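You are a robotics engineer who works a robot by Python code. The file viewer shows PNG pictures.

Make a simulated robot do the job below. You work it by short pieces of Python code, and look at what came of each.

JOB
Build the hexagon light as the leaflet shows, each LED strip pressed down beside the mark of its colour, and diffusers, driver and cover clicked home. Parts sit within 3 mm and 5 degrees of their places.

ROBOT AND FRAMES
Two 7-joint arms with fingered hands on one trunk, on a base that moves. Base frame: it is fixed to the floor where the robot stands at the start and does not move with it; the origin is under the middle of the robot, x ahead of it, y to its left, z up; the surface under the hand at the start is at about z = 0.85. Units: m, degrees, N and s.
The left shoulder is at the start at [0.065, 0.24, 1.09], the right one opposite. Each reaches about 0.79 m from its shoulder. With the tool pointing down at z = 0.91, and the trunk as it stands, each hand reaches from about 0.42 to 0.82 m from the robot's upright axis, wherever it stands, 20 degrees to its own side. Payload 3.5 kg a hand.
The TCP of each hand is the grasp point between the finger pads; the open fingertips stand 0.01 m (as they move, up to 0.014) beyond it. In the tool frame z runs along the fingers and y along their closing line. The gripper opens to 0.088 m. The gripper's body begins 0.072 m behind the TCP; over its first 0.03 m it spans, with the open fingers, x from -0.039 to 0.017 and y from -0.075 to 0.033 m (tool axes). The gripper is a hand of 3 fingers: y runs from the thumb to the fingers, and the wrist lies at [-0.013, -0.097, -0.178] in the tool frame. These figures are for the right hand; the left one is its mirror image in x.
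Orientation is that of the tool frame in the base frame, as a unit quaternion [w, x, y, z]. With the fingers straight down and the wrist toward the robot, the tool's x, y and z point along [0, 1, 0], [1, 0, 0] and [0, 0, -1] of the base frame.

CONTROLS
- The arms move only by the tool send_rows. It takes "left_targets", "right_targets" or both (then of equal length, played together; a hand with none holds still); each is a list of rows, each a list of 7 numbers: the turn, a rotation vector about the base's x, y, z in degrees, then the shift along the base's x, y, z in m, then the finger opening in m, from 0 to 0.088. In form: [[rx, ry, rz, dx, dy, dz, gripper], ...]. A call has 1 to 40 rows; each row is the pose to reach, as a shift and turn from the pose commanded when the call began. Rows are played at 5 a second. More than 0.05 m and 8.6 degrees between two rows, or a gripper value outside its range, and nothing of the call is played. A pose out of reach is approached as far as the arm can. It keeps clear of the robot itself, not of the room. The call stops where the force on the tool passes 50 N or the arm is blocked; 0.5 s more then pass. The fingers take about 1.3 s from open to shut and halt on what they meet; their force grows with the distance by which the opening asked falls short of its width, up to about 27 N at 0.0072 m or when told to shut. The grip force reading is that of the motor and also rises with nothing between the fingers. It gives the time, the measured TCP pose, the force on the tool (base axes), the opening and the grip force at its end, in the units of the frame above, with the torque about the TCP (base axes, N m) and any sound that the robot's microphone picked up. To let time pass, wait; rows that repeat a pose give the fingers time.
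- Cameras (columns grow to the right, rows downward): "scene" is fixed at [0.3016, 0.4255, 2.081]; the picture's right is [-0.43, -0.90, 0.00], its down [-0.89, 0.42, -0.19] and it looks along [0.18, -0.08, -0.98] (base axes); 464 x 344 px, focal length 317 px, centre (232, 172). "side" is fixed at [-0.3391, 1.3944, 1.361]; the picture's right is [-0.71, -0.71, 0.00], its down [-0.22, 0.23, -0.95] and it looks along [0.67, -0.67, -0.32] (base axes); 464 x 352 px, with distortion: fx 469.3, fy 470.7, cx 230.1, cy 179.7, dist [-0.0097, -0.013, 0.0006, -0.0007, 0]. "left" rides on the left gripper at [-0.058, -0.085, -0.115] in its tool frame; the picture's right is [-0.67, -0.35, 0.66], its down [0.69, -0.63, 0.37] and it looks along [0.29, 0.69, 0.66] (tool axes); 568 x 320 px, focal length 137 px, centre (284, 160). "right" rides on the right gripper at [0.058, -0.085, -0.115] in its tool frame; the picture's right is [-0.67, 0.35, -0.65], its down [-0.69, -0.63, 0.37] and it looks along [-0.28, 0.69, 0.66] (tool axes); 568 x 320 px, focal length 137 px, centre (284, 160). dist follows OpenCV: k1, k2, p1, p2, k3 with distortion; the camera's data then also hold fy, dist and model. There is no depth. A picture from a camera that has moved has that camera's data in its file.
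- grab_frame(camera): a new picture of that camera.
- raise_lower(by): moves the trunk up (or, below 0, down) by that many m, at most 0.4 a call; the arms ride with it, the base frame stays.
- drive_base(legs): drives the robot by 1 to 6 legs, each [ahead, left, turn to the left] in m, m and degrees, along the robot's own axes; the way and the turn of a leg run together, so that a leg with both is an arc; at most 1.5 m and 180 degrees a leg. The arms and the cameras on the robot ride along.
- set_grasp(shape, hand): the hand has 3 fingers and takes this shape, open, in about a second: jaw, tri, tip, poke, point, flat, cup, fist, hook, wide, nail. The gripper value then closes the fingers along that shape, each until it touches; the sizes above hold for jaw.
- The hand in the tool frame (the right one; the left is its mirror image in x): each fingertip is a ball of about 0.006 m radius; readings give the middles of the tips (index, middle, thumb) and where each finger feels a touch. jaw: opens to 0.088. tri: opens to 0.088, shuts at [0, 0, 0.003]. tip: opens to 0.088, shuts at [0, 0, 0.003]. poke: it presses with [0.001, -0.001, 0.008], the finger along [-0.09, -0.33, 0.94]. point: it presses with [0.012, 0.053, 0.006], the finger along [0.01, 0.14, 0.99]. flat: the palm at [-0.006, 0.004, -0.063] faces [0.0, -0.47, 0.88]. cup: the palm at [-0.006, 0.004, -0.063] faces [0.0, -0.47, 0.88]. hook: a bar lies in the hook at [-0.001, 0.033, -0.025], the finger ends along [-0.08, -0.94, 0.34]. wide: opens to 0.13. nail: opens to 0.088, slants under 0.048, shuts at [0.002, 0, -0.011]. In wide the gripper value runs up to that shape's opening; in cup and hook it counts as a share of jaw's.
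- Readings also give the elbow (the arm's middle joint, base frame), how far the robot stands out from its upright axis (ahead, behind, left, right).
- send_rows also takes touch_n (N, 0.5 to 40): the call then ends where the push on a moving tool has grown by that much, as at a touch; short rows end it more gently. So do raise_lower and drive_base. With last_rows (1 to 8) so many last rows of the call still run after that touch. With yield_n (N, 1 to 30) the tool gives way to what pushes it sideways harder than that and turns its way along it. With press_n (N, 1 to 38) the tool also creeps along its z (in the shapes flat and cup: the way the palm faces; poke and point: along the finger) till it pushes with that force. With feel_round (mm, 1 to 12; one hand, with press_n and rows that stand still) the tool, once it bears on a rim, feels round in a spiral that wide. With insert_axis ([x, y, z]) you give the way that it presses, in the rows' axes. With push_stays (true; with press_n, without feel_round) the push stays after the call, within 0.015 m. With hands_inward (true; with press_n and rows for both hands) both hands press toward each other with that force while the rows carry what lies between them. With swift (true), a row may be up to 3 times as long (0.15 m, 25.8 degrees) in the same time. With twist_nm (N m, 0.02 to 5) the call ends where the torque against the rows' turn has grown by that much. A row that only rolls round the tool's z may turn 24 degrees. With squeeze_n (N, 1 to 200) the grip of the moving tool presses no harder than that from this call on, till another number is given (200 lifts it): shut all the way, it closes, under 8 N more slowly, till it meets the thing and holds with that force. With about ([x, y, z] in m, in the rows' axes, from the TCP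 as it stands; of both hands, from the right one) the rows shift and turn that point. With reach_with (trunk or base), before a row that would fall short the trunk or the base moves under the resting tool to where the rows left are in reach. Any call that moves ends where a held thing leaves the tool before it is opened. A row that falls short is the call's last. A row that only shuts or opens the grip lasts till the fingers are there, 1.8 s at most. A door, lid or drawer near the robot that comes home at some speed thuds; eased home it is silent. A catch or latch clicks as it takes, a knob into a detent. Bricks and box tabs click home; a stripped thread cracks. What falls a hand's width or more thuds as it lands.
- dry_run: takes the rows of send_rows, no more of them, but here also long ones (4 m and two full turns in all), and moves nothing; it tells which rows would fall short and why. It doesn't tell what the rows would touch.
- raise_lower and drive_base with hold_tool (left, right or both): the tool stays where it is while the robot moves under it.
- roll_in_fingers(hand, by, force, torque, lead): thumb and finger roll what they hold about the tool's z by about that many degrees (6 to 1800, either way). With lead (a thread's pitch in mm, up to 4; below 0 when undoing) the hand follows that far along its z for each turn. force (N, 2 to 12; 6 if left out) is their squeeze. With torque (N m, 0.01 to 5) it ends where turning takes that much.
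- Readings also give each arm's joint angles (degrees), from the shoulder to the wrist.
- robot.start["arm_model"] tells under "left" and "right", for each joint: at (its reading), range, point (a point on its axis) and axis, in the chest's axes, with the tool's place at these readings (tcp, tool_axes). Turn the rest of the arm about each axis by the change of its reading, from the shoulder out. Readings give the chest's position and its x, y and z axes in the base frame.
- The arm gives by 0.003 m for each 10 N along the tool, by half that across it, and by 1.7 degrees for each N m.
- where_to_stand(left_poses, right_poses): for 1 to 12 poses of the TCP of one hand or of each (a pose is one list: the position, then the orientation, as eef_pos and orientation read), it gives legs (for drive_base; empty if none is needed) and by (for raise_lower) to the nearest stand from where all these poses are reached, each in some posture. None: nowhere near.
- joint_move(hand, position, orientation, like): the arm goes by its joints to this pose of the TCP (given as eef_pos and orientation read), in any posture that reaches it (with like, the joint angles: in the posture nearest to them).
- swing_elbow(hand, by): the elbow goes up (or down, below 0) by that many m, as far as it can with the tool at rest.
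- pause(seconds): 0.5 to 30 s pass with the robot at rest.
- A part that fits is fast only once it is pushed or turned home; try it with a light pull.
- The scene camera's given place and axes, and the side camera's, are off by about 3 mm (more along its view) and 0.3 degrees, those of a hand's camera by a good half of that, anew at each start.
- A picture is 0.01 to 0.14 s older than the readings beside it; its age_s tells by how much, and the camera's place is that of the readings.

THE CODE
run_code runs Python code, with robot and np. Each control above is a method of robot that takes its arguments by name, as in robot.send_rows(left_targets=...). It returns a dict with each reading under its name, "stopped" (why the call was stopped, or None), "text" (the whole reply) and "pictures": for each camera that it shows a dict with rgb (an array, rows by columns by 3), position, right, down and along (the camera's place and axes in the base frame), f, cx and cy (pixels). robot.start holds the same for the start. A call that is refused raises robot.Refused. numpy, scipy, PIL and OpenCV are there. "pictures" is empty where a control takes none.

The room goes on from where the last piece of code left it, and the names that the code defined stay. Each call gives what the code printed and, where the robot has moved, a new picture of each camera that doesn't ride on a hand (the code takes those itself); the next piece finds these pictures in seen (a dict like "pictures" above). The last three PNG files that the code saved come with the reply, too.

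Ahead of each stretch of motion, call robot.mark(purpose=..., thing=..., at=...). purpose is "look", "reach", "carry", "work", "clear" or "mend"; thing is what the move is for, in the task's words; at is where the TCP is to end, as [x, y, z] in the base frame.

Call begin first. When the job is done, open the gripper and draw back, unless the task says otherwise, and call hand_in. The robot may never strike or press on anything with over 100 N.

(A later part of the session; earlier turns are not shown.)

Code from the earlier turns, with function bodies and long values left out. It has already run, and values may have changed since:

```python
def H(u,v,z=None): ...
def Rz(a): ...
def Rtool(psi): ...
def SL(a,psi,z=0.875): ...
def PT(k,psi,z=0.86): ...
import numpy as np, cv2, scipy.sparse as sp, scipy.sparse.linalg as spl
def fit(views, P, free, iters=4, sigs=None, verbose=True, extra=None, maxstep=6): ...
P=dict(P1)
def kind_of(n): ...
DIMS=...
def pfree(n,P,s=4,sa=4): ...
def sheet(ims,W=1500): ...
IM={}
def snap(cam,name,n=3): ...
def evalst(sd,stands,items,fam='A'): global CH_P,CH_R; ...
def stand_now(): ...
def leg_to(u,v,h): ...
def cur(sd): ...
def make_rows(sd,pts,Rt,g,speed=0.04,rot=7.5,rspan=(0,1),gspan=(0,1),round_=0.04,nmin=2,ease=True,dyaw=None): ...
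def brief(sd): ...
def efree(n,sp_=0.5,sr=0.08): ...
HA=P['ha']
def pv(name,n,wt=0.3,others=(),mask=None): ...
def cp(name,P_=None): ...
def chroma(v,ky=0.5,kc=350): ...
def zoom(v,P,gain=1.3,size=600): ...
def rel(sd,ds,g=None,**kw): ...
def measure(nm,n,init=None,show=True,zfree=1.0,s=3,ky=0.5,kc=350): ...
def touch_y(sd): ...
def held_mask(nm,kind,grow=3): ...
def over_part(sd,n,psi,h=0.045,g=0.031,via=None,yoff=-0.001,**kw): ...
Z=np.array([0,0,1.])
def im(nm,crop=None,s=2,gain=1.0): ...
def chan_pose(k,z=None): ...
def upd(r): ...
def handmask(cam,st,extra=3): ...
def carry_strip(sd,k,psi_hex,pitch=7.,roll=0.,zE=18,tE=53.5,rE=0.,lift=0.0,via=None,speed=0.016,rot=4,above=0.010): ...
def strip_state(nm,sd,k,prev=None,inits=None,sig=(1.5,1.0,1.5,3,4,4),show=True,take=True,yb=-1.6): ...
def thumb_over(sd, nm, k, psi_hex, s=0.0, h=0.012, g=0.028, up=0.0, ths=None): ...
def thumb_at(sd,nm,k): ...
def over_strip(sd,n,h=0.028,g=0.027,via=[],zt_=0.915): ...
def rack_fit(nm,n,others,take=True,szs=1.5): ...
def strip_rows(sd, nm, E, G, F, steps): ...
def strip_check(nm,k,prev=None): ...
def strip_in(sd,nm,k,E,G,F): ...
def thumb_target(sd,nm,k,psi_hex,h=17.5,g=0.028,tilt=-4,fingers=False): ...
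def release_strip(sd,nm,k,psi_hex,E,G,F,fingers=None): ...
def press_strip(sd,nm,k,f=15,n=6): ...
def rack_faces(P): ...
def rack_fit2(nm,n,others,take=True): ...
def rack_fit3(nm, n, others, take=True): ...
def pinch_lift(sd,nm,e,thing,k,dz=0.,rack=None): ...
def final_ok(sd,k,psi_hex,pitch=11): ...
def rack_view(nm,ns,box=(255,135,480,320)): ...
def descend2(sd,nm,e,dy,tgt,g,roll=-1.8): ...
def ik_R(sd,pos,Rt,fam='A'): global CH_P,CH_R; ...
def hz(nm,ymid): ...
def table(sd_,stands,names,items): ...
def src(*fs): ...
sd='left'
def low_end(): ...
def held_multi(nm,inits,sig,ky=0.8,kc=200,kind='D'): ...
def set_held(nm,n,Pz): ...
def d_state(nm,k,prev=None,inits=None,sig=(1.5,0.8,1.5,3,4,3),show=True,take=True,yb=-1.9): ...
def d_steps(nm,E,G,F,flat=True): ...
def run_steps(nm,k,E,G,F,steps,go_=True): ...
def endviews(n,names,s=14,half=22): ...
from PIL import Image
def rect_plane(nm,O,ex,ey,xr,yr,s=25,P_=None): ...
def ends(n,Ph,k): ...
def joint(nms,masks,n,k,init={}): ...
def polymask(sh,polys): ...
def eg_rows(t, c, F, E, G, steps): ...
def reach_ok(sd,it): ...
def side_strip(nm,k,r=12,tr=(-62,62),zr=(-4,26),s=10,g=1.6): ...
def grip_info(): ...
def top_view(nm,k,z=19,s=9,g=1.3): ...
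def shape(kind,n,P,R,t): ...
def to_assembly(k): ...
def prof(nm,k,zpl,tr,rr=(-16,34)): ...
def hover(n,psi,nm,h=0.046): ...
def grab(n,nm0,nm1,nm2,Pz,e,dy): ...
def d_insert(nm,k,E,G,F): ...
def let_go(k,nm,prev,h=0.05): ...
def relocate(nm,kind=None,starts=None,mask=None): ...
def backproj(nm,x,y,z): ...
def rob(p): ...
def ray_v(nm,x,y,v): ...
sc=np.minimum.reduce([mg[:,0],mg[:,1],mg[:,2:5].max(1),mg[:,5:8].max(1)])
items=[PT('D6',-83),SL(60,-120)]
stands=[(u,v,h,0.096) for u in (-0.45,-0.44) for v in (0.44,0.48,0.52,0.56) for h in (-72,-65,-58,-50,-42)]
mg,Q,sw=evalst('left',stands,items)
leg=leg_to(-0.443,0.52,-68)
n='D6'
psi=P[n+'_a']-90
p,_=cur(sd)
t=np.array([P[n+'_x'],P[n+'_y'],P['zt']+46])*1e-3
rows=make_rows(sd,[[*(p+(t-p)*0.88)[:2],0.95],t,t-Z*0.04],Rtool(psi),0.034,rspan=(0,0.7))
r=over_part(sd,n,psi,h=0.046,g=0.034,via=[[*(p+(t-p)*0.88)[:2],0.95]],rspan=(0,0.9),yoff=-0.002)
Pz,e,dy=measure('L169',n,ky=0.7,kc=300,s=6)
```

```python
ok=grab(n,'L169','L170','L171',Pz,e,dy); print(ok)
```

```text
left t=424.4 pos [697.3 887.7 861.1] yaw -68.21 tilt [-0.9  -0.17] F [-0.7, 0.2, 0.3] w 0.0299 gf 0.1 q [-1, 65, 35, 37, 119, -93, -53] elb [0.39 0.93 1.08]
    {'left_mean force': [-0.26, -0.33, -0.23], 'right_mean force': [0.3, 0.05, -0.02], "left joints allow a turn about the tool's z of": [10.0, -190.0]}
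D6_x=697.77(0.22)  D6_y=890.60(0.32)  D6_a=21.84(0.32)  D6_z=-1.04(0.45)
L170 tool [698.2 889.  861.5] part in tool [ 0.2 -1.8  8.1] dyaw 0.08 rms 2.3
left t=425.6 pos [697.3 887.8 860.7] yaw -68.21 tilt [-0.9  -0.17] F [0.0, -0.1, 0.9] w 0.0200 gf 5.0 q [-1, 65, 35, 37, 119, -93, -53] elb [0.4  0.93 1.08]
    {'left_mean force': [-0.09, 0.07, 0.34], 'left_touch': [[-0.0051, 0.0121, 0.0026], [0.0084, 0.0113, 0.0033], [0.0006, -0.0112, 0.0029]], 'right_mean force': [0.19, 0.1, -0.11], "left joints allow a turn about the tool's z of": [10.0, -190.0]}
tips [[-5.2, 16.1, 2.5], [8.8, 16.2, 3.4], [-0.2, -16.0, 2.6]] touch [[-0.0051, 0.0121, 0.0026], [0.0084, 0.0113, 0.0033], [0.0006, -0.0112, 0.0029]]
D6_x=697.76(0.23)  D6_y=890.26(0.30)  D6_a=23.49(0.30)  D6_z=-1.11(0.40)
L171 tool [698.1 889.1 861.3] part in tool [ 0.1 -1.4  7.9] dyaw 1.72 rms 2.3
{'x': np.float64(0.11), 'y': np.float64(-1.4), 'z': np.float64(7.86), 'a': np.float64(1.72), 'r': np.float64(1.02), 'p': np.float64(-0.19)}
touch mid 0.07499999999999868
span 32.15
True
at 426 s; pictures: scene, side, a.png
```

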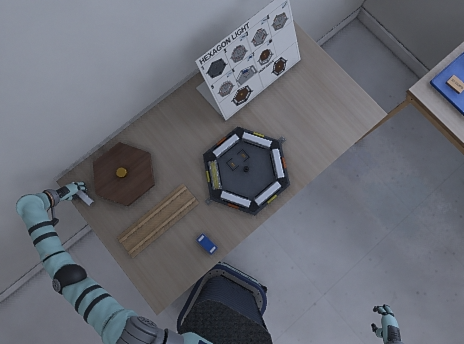

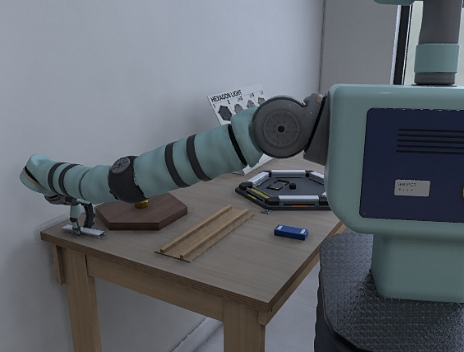

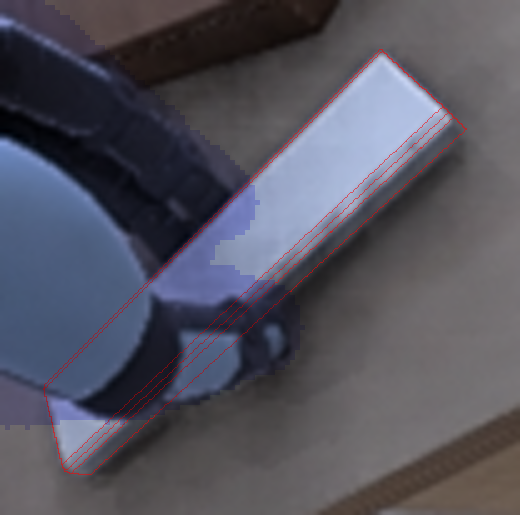

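```python
k=60; c,a=chan_pose(k,0)
robot.mark(purpose='carry',thing='diffuser',at=[float(x) for x in c+Z*0.014])
r=carry_strip(sd,k,-120,pitch=4,roll=-7.5,zE=19,tE=55,rE=-0.8,lift=0.074,speed=0.035,rot=4,above=0.018)
grip_info()
snap(sd,'L172'); vh=held_multi('L172',[(P['h_x'],touch_y(sd)-1.6,P['h_z'],P['h_a'],P['h_r'],P['h_p'])],(1,0.7,1,2,1,0.8))
v=relocate('L172','D',starts=[(0,0,0),(0,2,0),(0,-2,0),(2,0,0),(-2,0,0)])
E,G,F=d_state('L172',k,prev='L172',take=False,sig=(1,0.7,1,2,1,0.8))
im('L172',None,2,1.3).save('b.png')
```

```text
high end above low end by 8.0 mm
left t=430.3 pos [540.9 387.  897. ] yaw -106.85 tilt [-8.12 -1.58] F [0.7, 0.0, -0.5] w 0.0204 gf 4.8 q [34, 44, -8, 77, 99, -81, -25] elb [0.42 0.74 1.02]
    {'left_touch': [[-0.0052, 0.0124, 0.0032], [0.0084, 0.0109, 0.0024], [-0.0004, -0.0121, 0.0025]], "left joints allow a turn about the tool's z of": [80.0, -190.0]}
tips [[-5.2, 16.1, 2.5], [8.8, 16.2, 3.4], [-0.1, -17.0, 2.7]] touch [[-0.0052, 0.0124, 0.0032], [0.0084, 0.0109, 0.0024], [-0.0004, -0.0121, 0.0025]]
L172 h_x=0.38 h_y=-1.88 h_z=7.58 h_a=2.29 h_r=0.89 h_p=-0.15 rms 4.2
(0, 0, 0) [ 0.13 -3.14  0.31 -0.05 -0.07 -0.04] rms 2.97
(0, 2, 0) [-0.23  0.43 -1.01  0.3   0.03 -0.29] rms 5.07
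(0, -2, 0) [ 0.15 -3.3   0.28 -0.06 -0.08 -0.01] rms 2.98
(2, 0, 0) [ 0.31 -2.29  0.04  0.05 -0.07 -0.12] rms 4.06
(-2, 0, 0) [-0.09 -3.13  0.34 -0.04 -0.03 -0.03] rms 3.00
L172 h_x=0.43 h_y=-2.19 h_z=7.14 h_a=2.37 h_r=0.83 h_p=-0.19 rms 4.2
L172 cam err [ 0.13 -3.24  0.28 -0.04 -0.08 -0.01] rms 3.0 tool [537.  385.3 898.2]
low end (r,t,z) [-2.9 57.4 21.7]  high end [ -0.8 -56.6  29.2] outer leg higher by -2.2  tool [-3.1  1.4 32.7] thumb side r sign 1
at 430 s; pictures: scene, side, a.png, b.png
```

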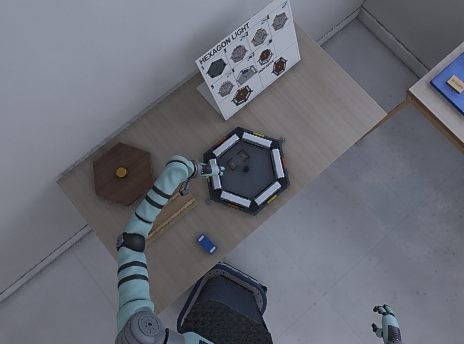

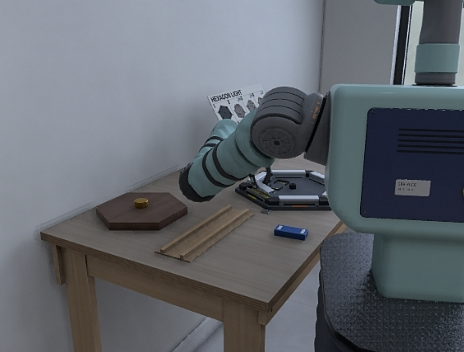

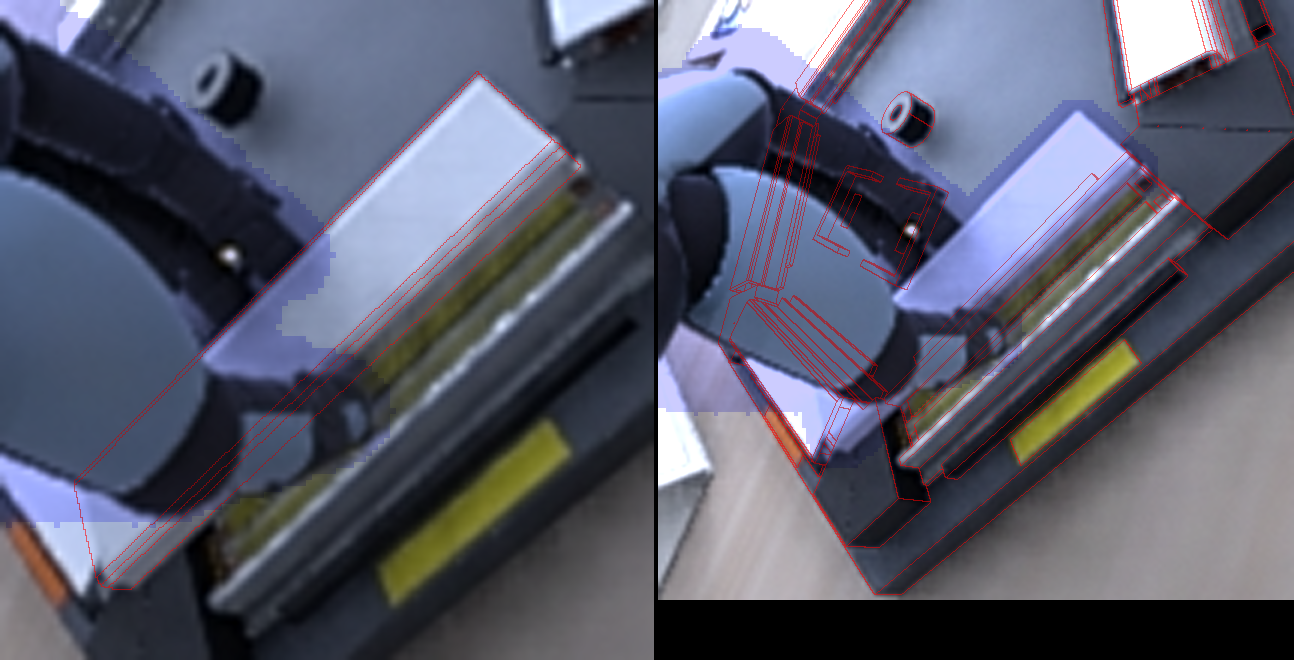

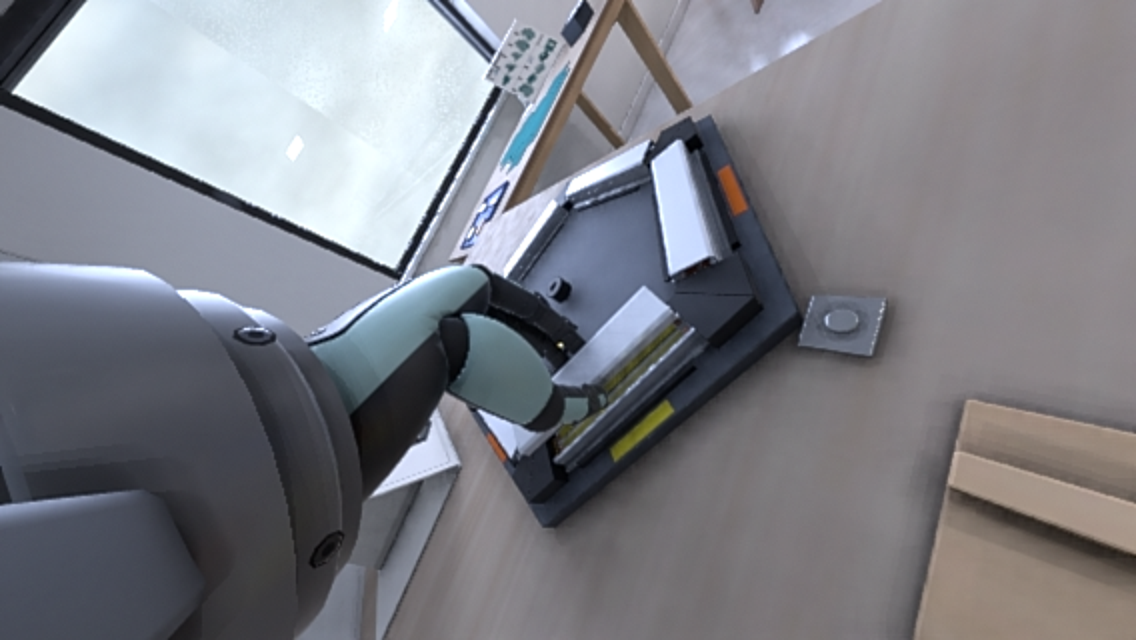

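```python
P['a120_x']=0.
Ph,vs=joint(['L172'],[held_mask('L172','D')],'a120',120)
r=d_insert('L172',k,E,G,F); grip_info(); print(r.get('heard'))
E,G,F=d_state('L173',k,prev='L172',inits=[(P['h_x'],touch_y(sd)-1.6,P['h_z'],P['h_a'],P['h_r'],P['h_p'])],sig=(1.5,0.8,1.5,3,2,3))
im('L173',(240,60,400,245),6,1.4).save('b.png')
Ph,vs=joint(['L172','L173'],[held_mask('L172','D'),held_mask('L173','D')],'a120',120)
```

```text
a120_x=0.39(0.37)  a120_y=1.10(0.93)  a120_z=-0.85(0.67)  a120_a=-0.34(0.20)  a120_r=0.23(1.04)  a120_p=-0.63(0.30)
  end (r,t,z) [ 0.7 58.2 -0.2]
  end (r,t,z) [  0.  -56.   -1.5]
  outer leg higher by -0.1
[2.0]
roll -6.7
left t=432.6 pos [541.1 387.7 878. ] yaw -107.38 tilt [-1.53  0.58] F [0.6, 0.0, 3.8] w 0.0199 gf 5.3 q [38, 43, -13, 70, 101, -86, -24] elb [0.42 0.72 1.03]
    {'left_touch': [[-0.0051, 0.012, 0.0033], [0.0093, 0.0106, 0.0029], [-0.0006, -0.013, 0.0039]], "left joints allow a turn about the tool's z of": [50.0, -180.0], 'heard': 'snap'}
tips [[-5.2, 16.1, 2.5], [8.8, 16.2, 3.4], [-0.3, -17.4, 4.1]] touch [[-0.0051, 0.012, 0.0033], [0.0093, 0.0106, 0.0029], [-0.0006, -0.013, 0.0039]]
snap
L173 h_x=0.77 h_y=-1.65 h_z=5.85 h_a=1.87 h_r=1.48 h_p=-0.23 rms 2.3
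L173 cam err [ 0.76 -2.11 -0.98  0.12 -0.07 -0.13] rms 3.2 tool [537.6 387.2 879.1]
low end (r,t,z) [ 0.8 57.5  7.7]  high end [ -0.2 -56.7   7.8] outer leg higher by -0.1  tool [-1.1  1.3 13.6] thumb side r sign 1
a120_x=0.21(0.25)  a120_y=1.22(0.69)  a120_z=-0.94(0.50)  a120_a=-0.32(0.14)  a120_r=0.18(0.77)  a120_p=-0.62(0.21)
  end (r,t,z) [ 0.5 58.3 -0.3]
  end (r,t,z) [ -0.1 -55.9  -1.6]
  outer leg higher by -0.1
[2.1, 2.6]
at 433 s; pictures: scene, side, a.png, b.png
```

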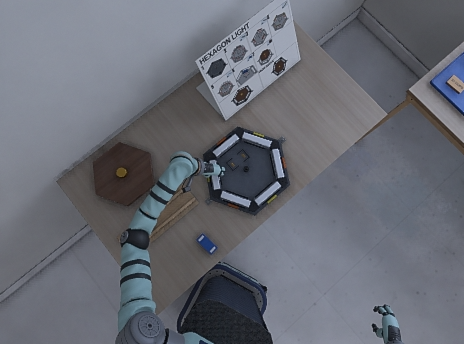

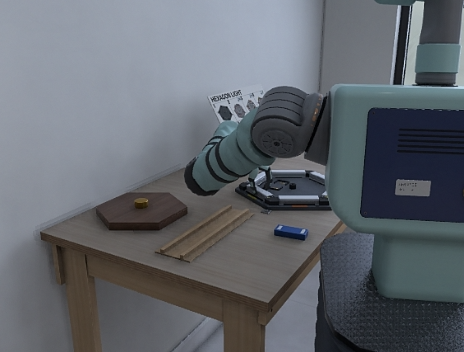

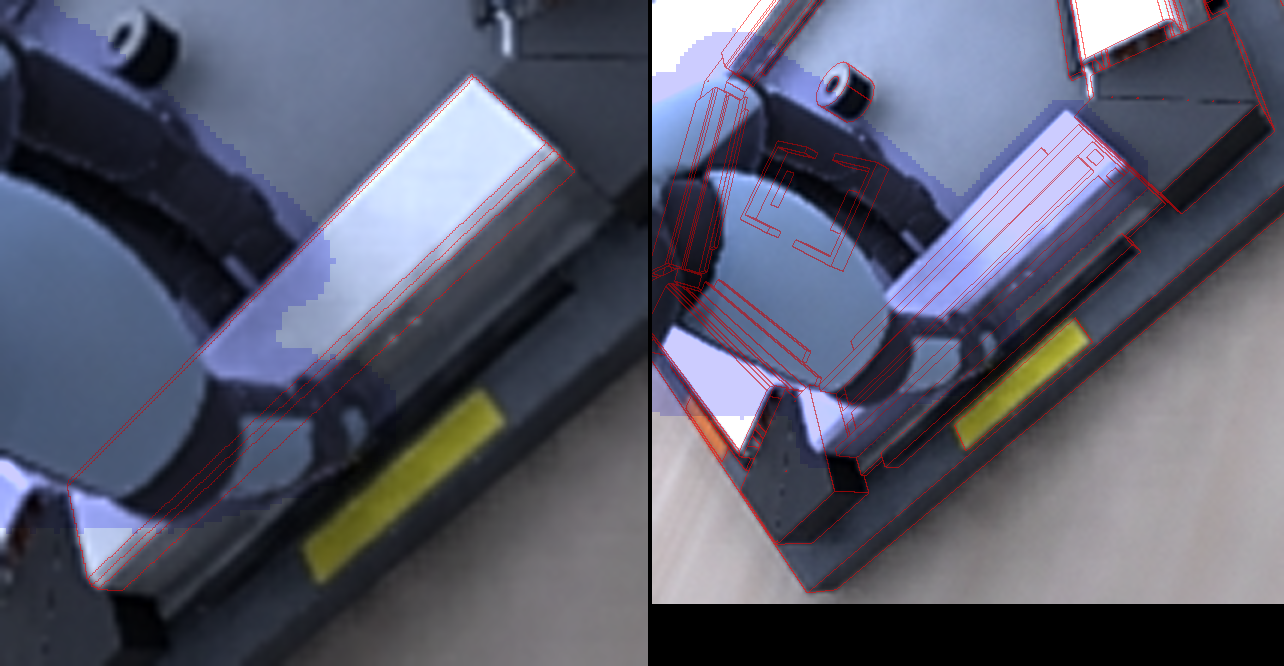

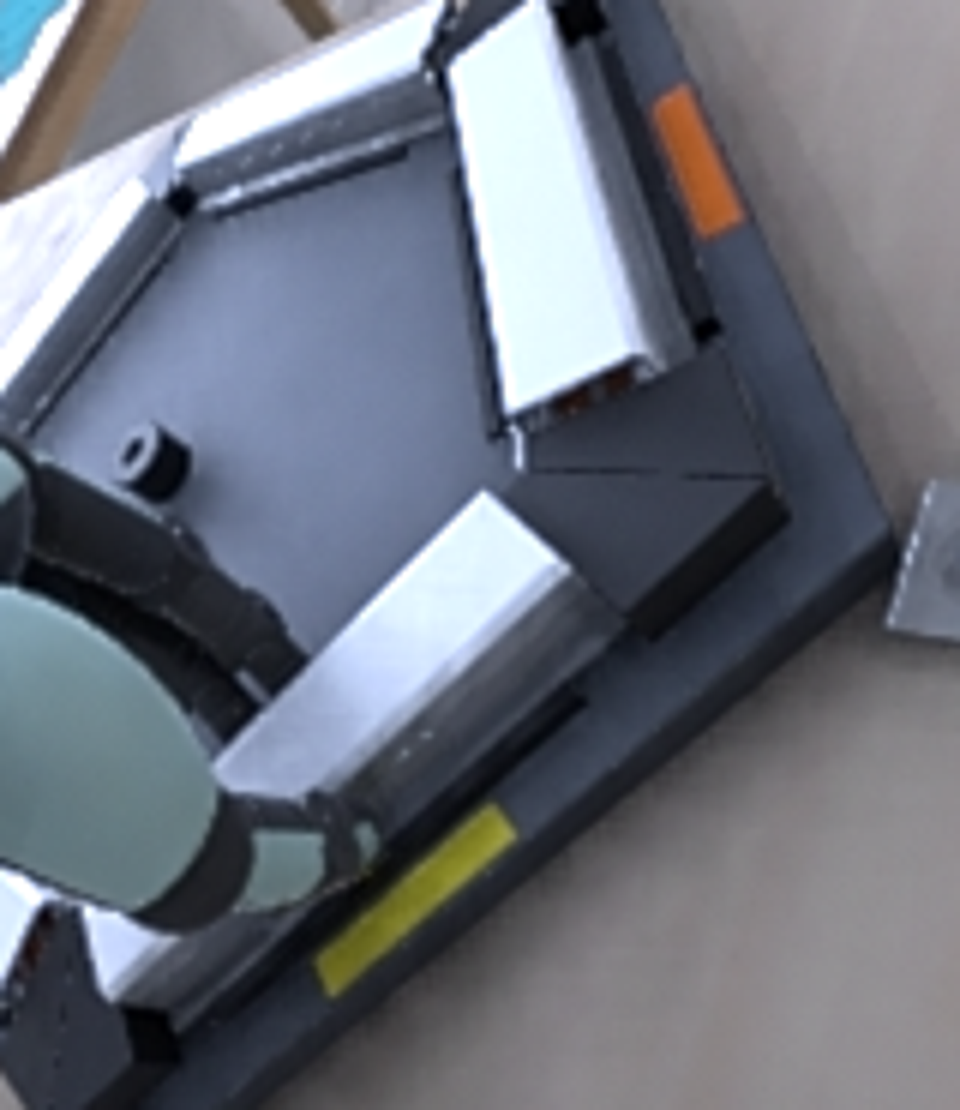

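```python
p,R=cur(sd); robot.mark(purpose='clear',thing='diffuser',at=[float(p[0]),float(p[1]),0.955])
r=rel(sd,[Z*0],g=0.034); grip_info()
r=rel(sd,[Z*0.004,Z*0.014,Z*0.035,Z*0.062,Z*0.078])
to_assembly(60); snap(sd,'L174',5); v=relocate('L174',starts=[(0.5,-2.3,0),(0,-4,0)])
for k_ in (60,120,180,240,300): print(k_); Ph,vs=joint(['L174'],[None],'a%d'%k_,k_)
im('L174',None,2,1.3).save('b.png'); zoom(v,P,1.3,1000).save('a.png')
```

```text
left t=434.7 pos [541.2 389.  878.6] yaw -107.38 tilt [-1.31  0.55] F [0.0, -1.2, 0.5] w 0.0326 gf 0.0 q [38, 44, -13, 71, 101, -86, -23] elb [0.42 0.72 1.03]
    {'left_mean force': [0.28, -0.18, 0.16], 'right_mean force': [-0.02, -0.14, -0.11], "left joints allow a turn about the tool's z of": [50.0, -180.0]}
tips [[-4.9, 22.4, 3.2], [9.1, 21.7, 3.1], [-0.3, -24.4, 3.3]] touch None
left t=436.2 pos [540.9 388.6 954.6] yaw -107.38 tilt [-1.31  0.55] F [0.4, -0.3, -0.2] w 0.0332 gf 0.1 q [43, 50, -13, 77, 107, -93, -13] elb [0.44 0.73 1.06]
    {"left joints allow a turn about the tool's z of": [60.0, -130.0]}
(0.5, -2.3, 0) [ 0.24 -2.82  0.6  -0.01  0.04 -0.02] rms 3.18
(0, -4, 0) [ 0.13 -2.82  0.64 -0.01  0.06 -0.03] rms 3.19
60
a60_x=-0.20(0.39)  a60_y=-0.04(0.19)  a60_z=-0.62(0.45)  a60_a=-0.16(0.30)  a60_r=1.85(1.92)  a60_p=0.58(0.44)
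  end (r,t,z) [-0.  57.1 -1.2]
  end (r,t,z) [ -0.4 -57.1  -0. ]
  outer leg higher by -0.6
[1.8]
120
a120_x=0.42(0.47)  a120_y=-0.95(1.15)  a120_z=1.22(1.33)  a120_a=-0.26(0.25)  a120_r=0.02(1.71)  a120_p=-0.12(0.55)
  end (r,t,z) [ 0.7 56.1  1.3]
  end (r,t,z) [  0.2 -58.1   1.1]
  outer leg higher by -0.0
[2.5]
180
a180_x=-0.49(1.22)  a180_y=0.30(1.42)  a180_z=0.18(1.15)  a180_a=-0.06(0.60)  a180_r=0.77(2.41)  a180_p=-0.36(0.54)
  end (r,t,z) [ 0.3 57.4  0.5]
  end (r,t,z) [  0.1 -56.8  -0.2]
  outer leg higher by -0.3
[2.2]
240
a240_x=1.11(0.98)  a240_y=0.50(0.57)  a240_z=-0.15(0.63)  a240_a=1.62(1.35)  a240_r=-3.29(2.02)  a240_p=-0.98(0.74)
  end (r,t,z) [-1.1 57.6  0.8]
  end (r,t,z) [  2.2 -56.6  -1.1]
  outer leg higher by 1.1
[1.6]
300
a300_x=0.00(3.00)  a300_y=0.00(3.00)  a300_z=0.00(4.00)  a300_a=0.00(3.00)  a300_r=0.00(6.00)  a300_p=0.00(4.00)
  end (r,t,z) [-0.6 57.1  0. ]
  end (r,t,z) [ -0.6 -57.1   0. ]
  outer leg higher by -0.0
Traceback (most recent call last):
  File "code271", line 5, in <module>
    for k_ in (60,120,180,240,300): print(k_); Ph,vs=joint(['L174'],[None],'a%d'%k_,k_)
                                                     ~~~~~^^^^^^^^^^^^^^^^^^^^^^^^^^^^^
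  File "code216", line 11, in joint
    Ph,sds=fit(vs,Pi,fr,7,sigs=[1.2,0.8],verbose=False);prc(Ph,sds); ends(n,Ph,k); print([round(v.rms,1) for v in vs]); return Ph,vs
                                                                                                ^^^^^
AttributeError: 'View' object has no attribute 'rms'
at 436 s; pictures: scene, side
```

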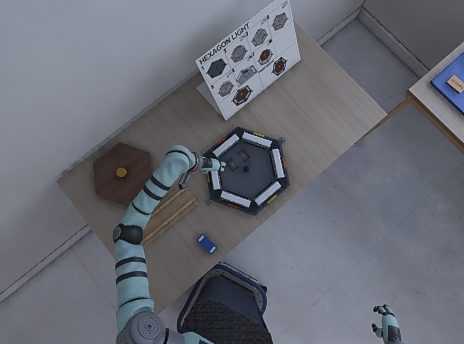

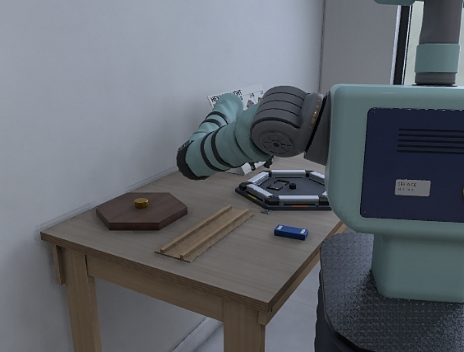

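```python
def leaf_views():
    out=[]
    X=H(0.275,-0.24,0.965); nrm=Rz(HA)@np.array([-0.87,0,0.5])
    for nm in IM:
        if nm[0] in 'LR' and nm[1:].isdigit():
            q=cp(nm); d=X-q['position']; z=d@q['along']
            if z<0.03: continue
            x=q['cx']+q['f']*(d@q['right'])/z; y=q['cy']+q['f']*(d@q['down'])/z
            if 20<x<548 and 20<y<300 and not handmask(IM[nm]['cam'],IM[nm]['st'],2)[int(y),int(x)]:
                cs=-(d@nrm)/np.linalg.norm(d)
                if cs>0: out.append((q['f']**2/z**3*np.linalg.norm(d)*cs*1e-6,nm))
    return sorted(out,reverse=True)
lv=leaf_views(); print([(round(a,2),b) for a,b in lv[:12]])
O=H(0.21,-0.07,0.8545); ex=Rz(HA)@np.array([0,-1,0]); ey=Rz(HA)@np.array([0.5,0,0.866])
ims=[np.clip(rect_plane(nm,O,ex,ey,(0,420),(40,200),3)*1.3,0,255).astype(np.uint8) for _,nm in lv[:3]]
Image.fromarray(np.vstack(ims)).save('a.png')
sheet([im('L57',None,1,1.3),im('L58',None,1,1.3),im('L39',None,1,1.3),im('L131',None,1,1.3)]).save('b.png')
```

```text
[(np.float64(0.24), 'L153'), (np.float64(0.24), 'L114'), (np.float64(0.24), 'L50'), (np.float64(0.24), 'L154'), (np.float64(0.22), 'L49'), (np.float64(0.21), 'L51'), (np.float64(0.2), 'R3'), (np.float64(0.17), 'L163'), (np.float64(0.17), 'L164'), (np.float64(0.15), 'L162'), (np.float64(0.13), 'R15'), (np.float64(0.11), 'R14')]
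at 436 s; pictures: a.png, b.png
```

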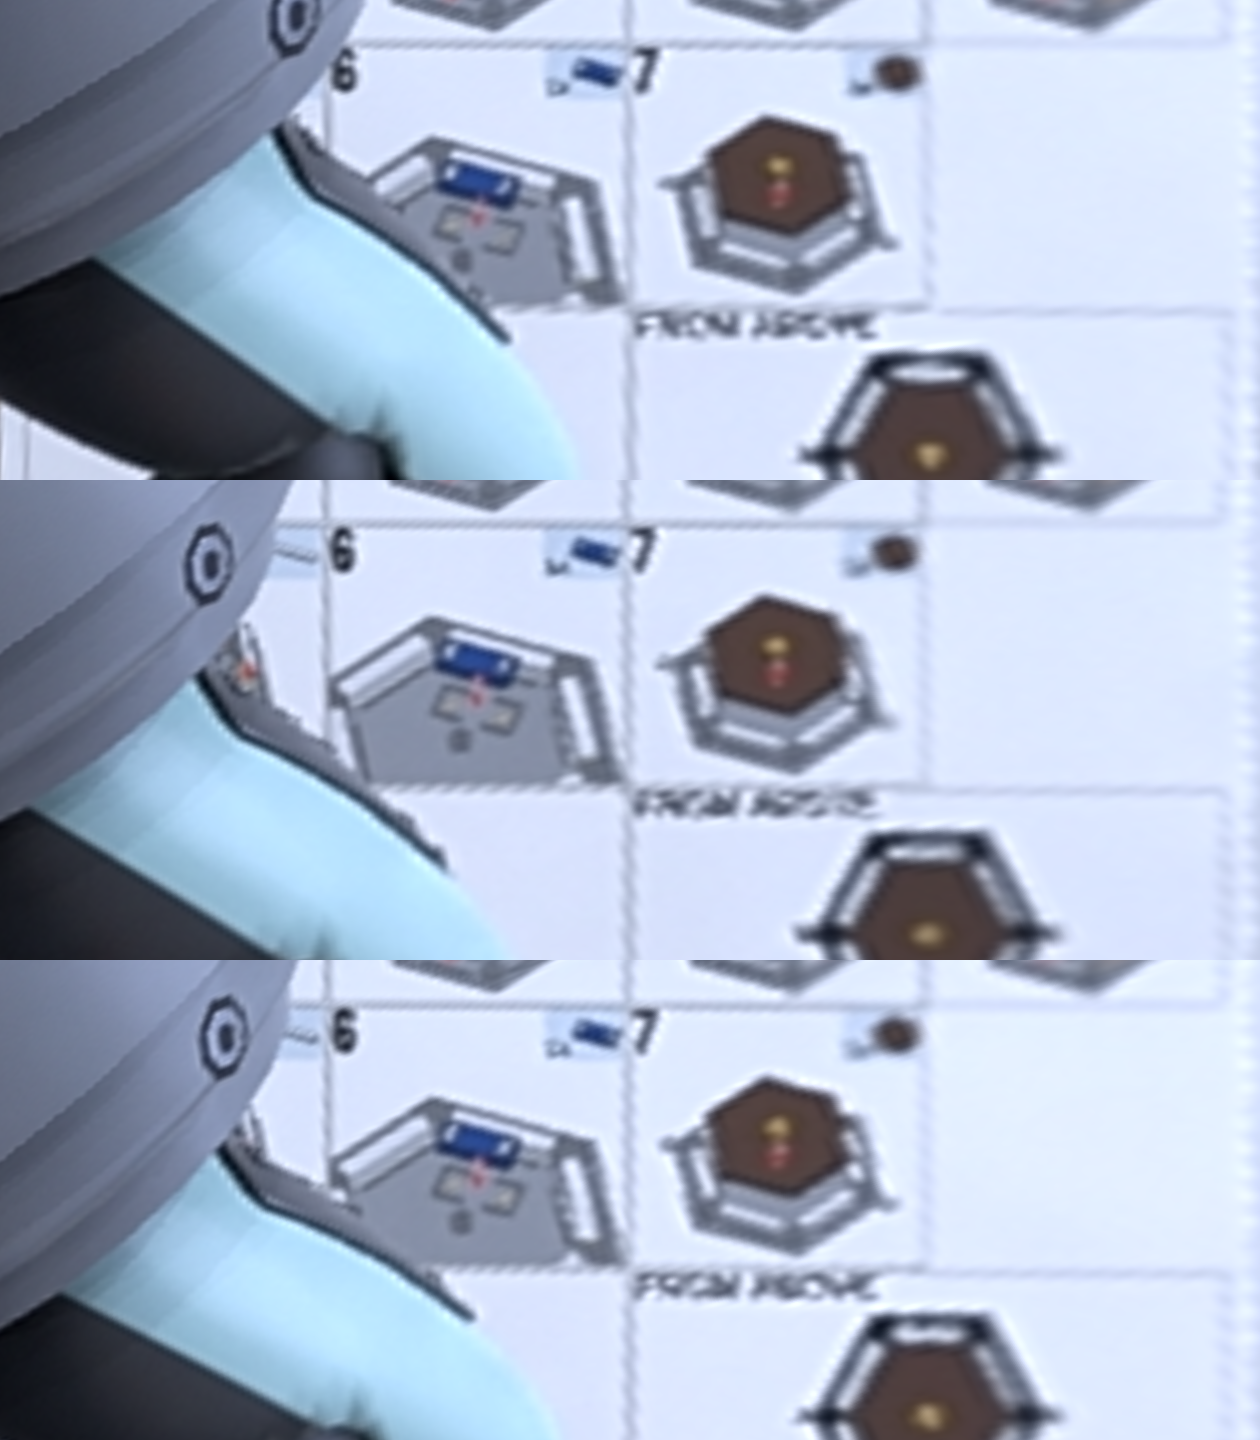

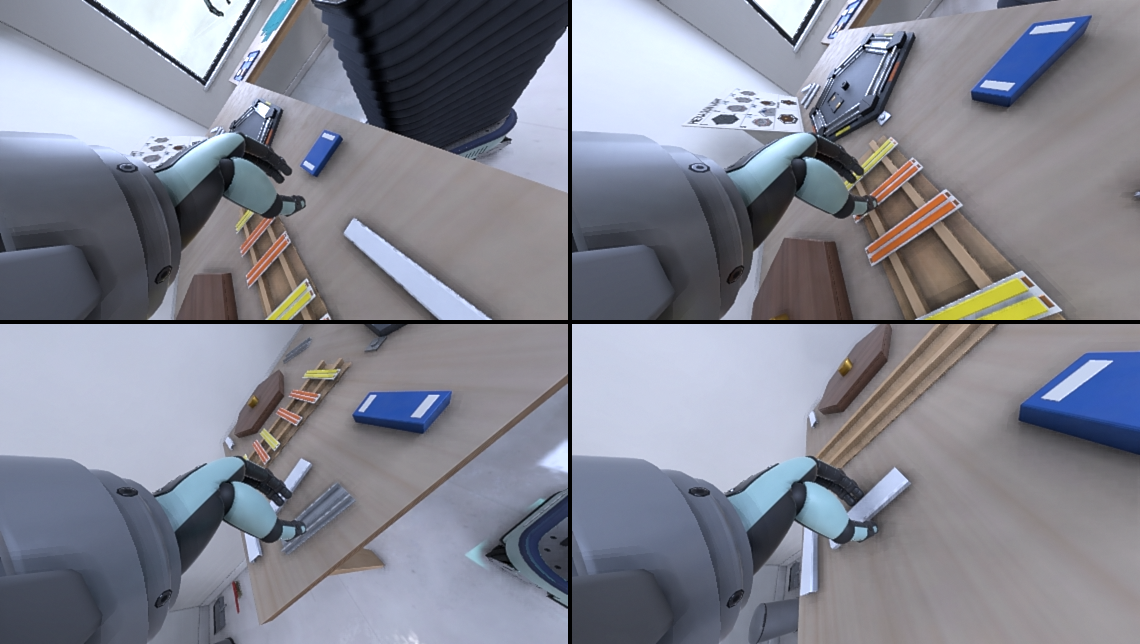

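```python
print(DIMS)
P.update(v0=25.,v1=34.5,v2=12.); DIMS['V']=('vl','vw','vh','v0','v1','v2'); DIMS['K']=('ka','kh','kr','kk')
P['vh']=16.
nms=['L58','L39','L40','L130','L131','L57','L139','L133']
def mkv(nm,n,ky=0.6,kc=300):
    v=chroma(pv(nm,n),ky,kc); v.uses=lambda k_,n=n:k_.startswith(n+'_') or k_ in DIMS[kind_of(n)]; return v
for nm in nms:
    for i in range(6): P.setdefault(nm+'e%d'%i,0.)
vs=[mkv(nm,'DR') for nm in nms+['D35','S35']]
fr=pfree('DR',P,4,4); fr.update({'vl':(0.5,40,2),'vw':(0.5,17.5,2),'vh':(0.5,17,4),'v0':(0.5,25,3),'v1':(0.5,34.5,3),'v2':(0.5,12,3)})
for nm in nms: fr.update(efree(nm,1.5,0.12))
Pq,sds=fit(vs,P,fr,8,sigs=[2.2,1.6,1.2,0.8],verbose=False)
print({k_:(round(Pq[k_],2),round(sds[k_],2)) for k_ in ['DR_x','DR_y','DR_a','vl','vw','vh','v0','v1','v2']},[round(v.rms,1) for v in vs])
sheet([zoom(v,Pq,1.3,450) for v in vs[:6]]).save('a.png')
```

```text
{'C': ['cl', 'cf', 'ct', 'cwo', 'cwt', 'ch'], 'D': ['fl', 'fw', 'fh', 'ft', 'fs', 'flw'], 'V': ['vl', 'vw', 'vh', 'v0', 'v1', 'v2'], 'K': ['ka', 'kh', 'kr', 'kk'], 'S': ['sl', 'sw', 'st', 'sz', 'srl', 'src', 'srw', 'srh'], 'A': ()}
{'DR_x': (np.float64(312.72), np.float64(0.16)), 'DR_y': (np.float64(524.68), np.float64(0.16)), 'DR_a': (np.float64(21.68), np.float64(0.07)), 'vl': (np.float64(38.88), np.float64(0.07)), 'vw': (np.float64(17.04), np.float64(0.04)), 'vh': (np.float64(15.27), np.float64(0.07)), 'v0': (np.float64(25.43), np.float64(0.06)), 'v1': (np.float64(34.14), np.float64(0.06)), 'v2': (np.float64(12.37), np.float64(0.04))} [6.2, 6.1, 6.0, 4.4, 4.6, 7.0, 6.5, 5.4, 6.3, 8.2]
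at 436 s; pictures: a.png
```

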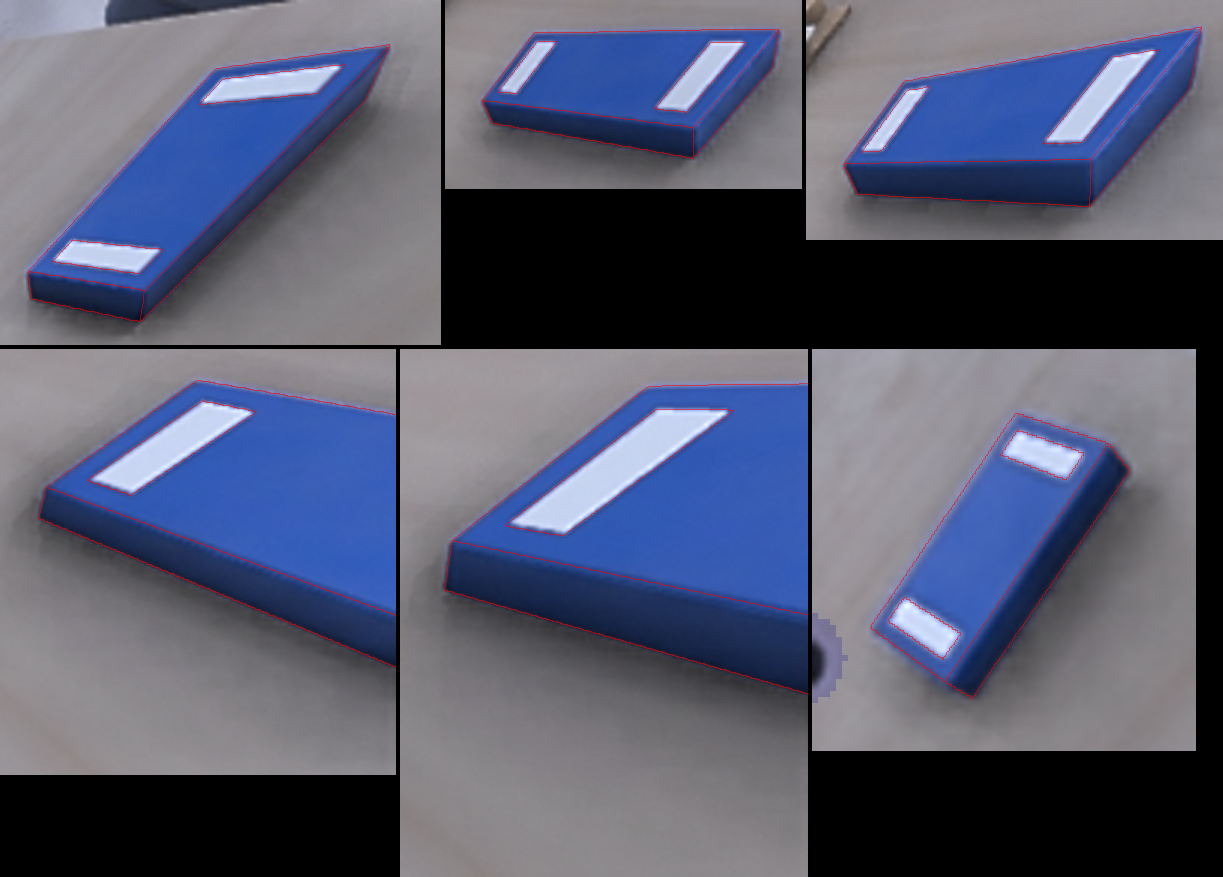

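```python
P.update({k_:Pq[k_] for k_ in ['DR_x','DR_y','DR_a','vl','vw','vh','v0','v1','v2']})
nms=['L168','L169','L170','L130','L58','L167']
for nm in nms:
    for i in range(6): P.setdefault(nm+'e%d'%i,0.)
vs=[mkv(nm,'CV',0.7,250) for nm in nms+['D35','S35']]
fr=pfree('CV',P,4,3); fr.update({'ka':(0.5,111,3),'kh':(0.5,24,5),'kr':(0.5,18,3),'kk':(0.5,16,5)})
for nm in nms[:-1]: fr.update(efree(nm,1.5,0.12))
Pq,sds=fit(vs,P,fr,9,sigs=[2.5,2.2,1.6,1.2,0.8],verbose=False)
print({k_:(round(Pq[k_],2),round(sds[k_],2)) for k_ in ['CV_x','CV_y','CV_a','ka','kh','kr','kk']},[round(v.rms,1) for v in vs])
sheet([zoom(vs[i],Pq,1.5,s_) for i,s_ in ((0,650),(1,650),(3,450),(6,450),(7,400))]).save('a.png')
```

```text
{'CV_x': (np.float64(695.38), np.float64(0.26)), 'CV_y': (np.float64(707.74), np.float64(0.24)), 'CV_a': (np.float64(104.87), np.float64(0.11)), 'ka': (np.float64(110.88), np.float64(0.19)), 'kh': (np.float64(21.55), np.float64(0.14)), 'kr': (np.float64(18.07), np.float64(0.1)), 'kk': (np.float64(18.15), np.float64(0.19))} [2.5, 2.7, 3.0, 2.8, 2.1, 3.4, 2.8, 2.5]
at 436 s; pictures: a.png
```

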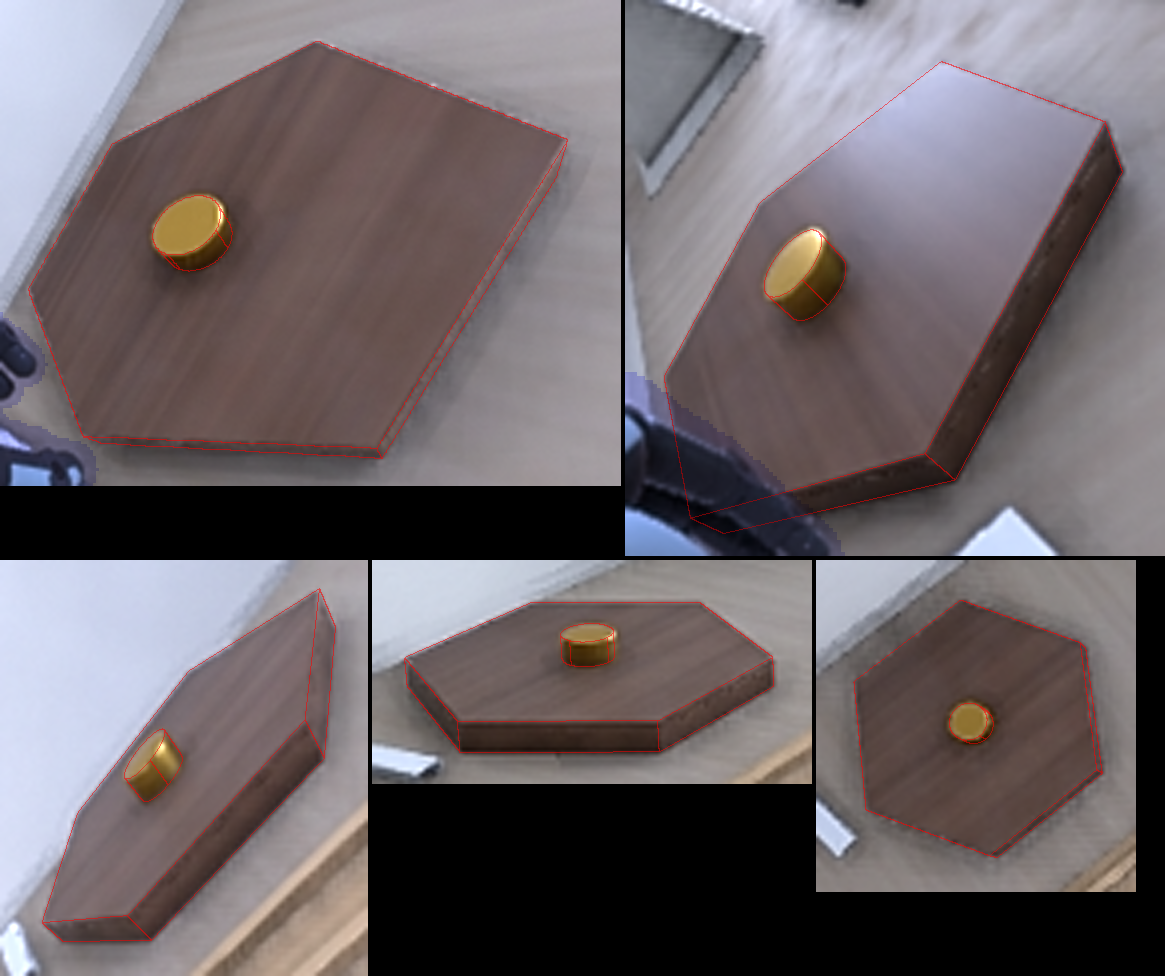

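```python
P.update({k_:Pq[k_] for k_ in ['CV_x','CV_y','CV_a','ka','kh','kr','kk']})
items=[PT('DR',-83.4,0.865),PT('DR',-83.4,0.92),(0.0496,0,0.88,0),(0.0496,0,0.92,0),PT('CV',0,0.885),PT('CV',0,0.94),PT('CV',15,0.885),PT('CV',30,0.885),(0,0,0.9,0),(0,0,0.94,0),(0,0,0.9,-45),(0,0,0.9,-30)]
stands=[(u,v,h,0.096) for u in (-0.6,-0.58,-0.56) for v in (0.3,0.34,0.38,0.42,0.46) for h in (-72,-66,-60,-54,-48,-42)]
mg,Q,sw=evalst('left',stands,items)
sc=mg[:,[0,1,2,3,4,5,8,9]].min(1)
for i in np.argsort(-sc)[:16]: print(stands[i],np.round(mg[i]).astype(int),np.round(Q[i,0]).astype(int),np.round(Q[i,4]).astype(int))
```

```text
(-0.6, 0.46, -72, 0.096) [24 16 23 30 23 30 19  0 42 45 56 55] [-40  85   8 128  52 -33  44] [ 38  85 -72  38 106 -40  55]
(-0.6, 0.42, -66, 0.096) [23 16 31 36 22 30 18  1 47 47 60 59] [-36  87   4 129  56 -32  38] [ 46  82 -78  37 107 -39  52]
(-0.6, 0.38, -60, 0.096) [ 23  15  36  41  18  27  15 -17  49  46  63  62] [-31  88  -1 128  61 -30  29] [ 53  78 -83  33 109 -39  46]
(-0.58, 0.34, -48, 0.096) [ 23  15  34  39  19  27  15 -17  49  47  61  60] [-12  54   3 129  80 -73  10] [ 66  68 -93  34 107 -40  48]
(-0.58, 0.3, -48, 0.096) [21 14 49 53 21 30 20  9 45 41 71 71] [-24  77   0 130  78 -44   7] [ 63  73 -91  36 109 -38  43]
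(-0.56, 0.34, -42, 0.096) [22 14 24 31 22 30 18  0 43 45 57 55] [ -2  56 -10 129  77 -72  15] [ 72  63 -99  37 102 -40  55]
(-0.58, 0.38, -54, 0.096) [21 14 29 34 26 33 22  9 45 47 59 57] [-15  67  -3 130  72 -58  20] [ 63  75 -92  41 101 -40  57]
(-0.6, 0.34, -60, 0.096) [22 14 51 54 21 29 20  8 44 41 72 72] [-41  69  15 129  77 -44   7] [ 47  82 -79  36 112 -37  41]
(-0.58, 0.42, -60, 0.096) [21 13 22 29 30 36 26 15 41 44 56 54] [-17  66   0 130  68 -59  26] [ 58  80 -89  45  98 -40  63]
(-0.56, 0.38, -48, 0.096) [21 13 17 25 29 36 26 14 38 42 54 52] [ -4  56  -8 130  73 -72  21] [ 70  69 -98  44  97 -41  64]
(-0.6, 0.3, -54, 0.096) [ 24  16  53  55  12  23  11 -18  45  41  74  74] [-38  71  13 128  83 -45  -1] [ 54  75 -82  27 118 -39  31]
(-0.56, 0.3, -42, 0.096) [20 12 43 48 26 33 24 14 45 43 68 66] [-12  54   0 131  82 -74   7] [ 70  68 -98  41 103 -38  51]
(-0.58, 0.34, -54, 0.096) [19 11 46 50 29 36 27 19 44 41 69 69] [-27  76   2 131  71 -44  16] [ 58  79 -89  44 102 -37  53]
(-0.58, 0.46, -66, 0.096) [21 14 11 21 31 38 27 16 35 39 52 50] [-19  65   2 130  66 -60  31] [ 52  84 -84  46  97 -41  67]
(-0.6, 0.38, -66, 0.096) [20 11 47 51 25 32 23 14 44 42 70 69] [-43  67  17 130  72 -45  14] [ 38  86 -72  40 108 -37  48]
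(-0.6, 0.3, -72, 0.096) [19 11 51 46 25 31 26 23 38 32 60 59] [-45  20  45 132  97 -84 -16] [ -2  65  41  40  59 -63  30]
at 436 s; pictures: none, as the robot has not moved
```

```python
n='DR'; t=np.array([P[n+'_x'],P[n+'_y'],P['zt']+12])*1e-3
robot.mark(purpose='reach',thing='driver',at=[float(x) for x in t])
r=upd(robot.drive_base(legs=[leg_to(-0.59,0.355,-58)])); print(r['stopped'],stand_now()); brief('left')
snap(sd,'L175',5)
psi=P[n+'_a']-90; p,_=cur(sd)
r=over_part(sd,n,psi,h=0.048,g=0.044,via=[[*(p+(t-p)*0.85)[:2],0.94]],rspan=(0,0.9),yoff=-0.002)
snap(sd,'L176',4); im('L175',None,2,1.3).save('c.png'); im('L176',None,2,1.3).save('b.png')
Pz,e,dy=measure('L176',n,ky=0.6,kc=300,s=6)
```

```text
None (np.float64(-0.5869522704520134), np.float64(0.358382712744945), np.float64(-58.0201036375825), 0.09400000000000003)
left t=438.5 pos [474.3 301.6 954.8] yaw -97.45 tilt [-1.36  0.32] F [-0.5, 0.2, -0.4] w 0.0332 gf 0.0 q [43, 50, -13, 77, 108, -93, -13] elb [0.32 0.62 1.06]
left t=440.7 pos [314.4 526.8 902.3] yaw -68.10 tilt [-0.09 -0.13] F [-0.5, 0.3, 0.5] w 0.0433 gf 0.1 q [-26, 54, 20, 134, 85, -73, 13] elb [0.13 0.86 1.04]
    {"left joints allow a turn about the tool's z of": [260.0, -30.0]}
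DR_x=314.81(0.29)  DR_y=525.37(0.33)  DR_a=21.64(0.34)  DR_z=-1.14(0.64)
L176 tool [314.8 525.6 900.1] part in tool [-0.3 -0.1 46.7] dyaw -0.21 rms 6.9
at 441 s; pictures: scene, side, c.png, b.png, a.png
```

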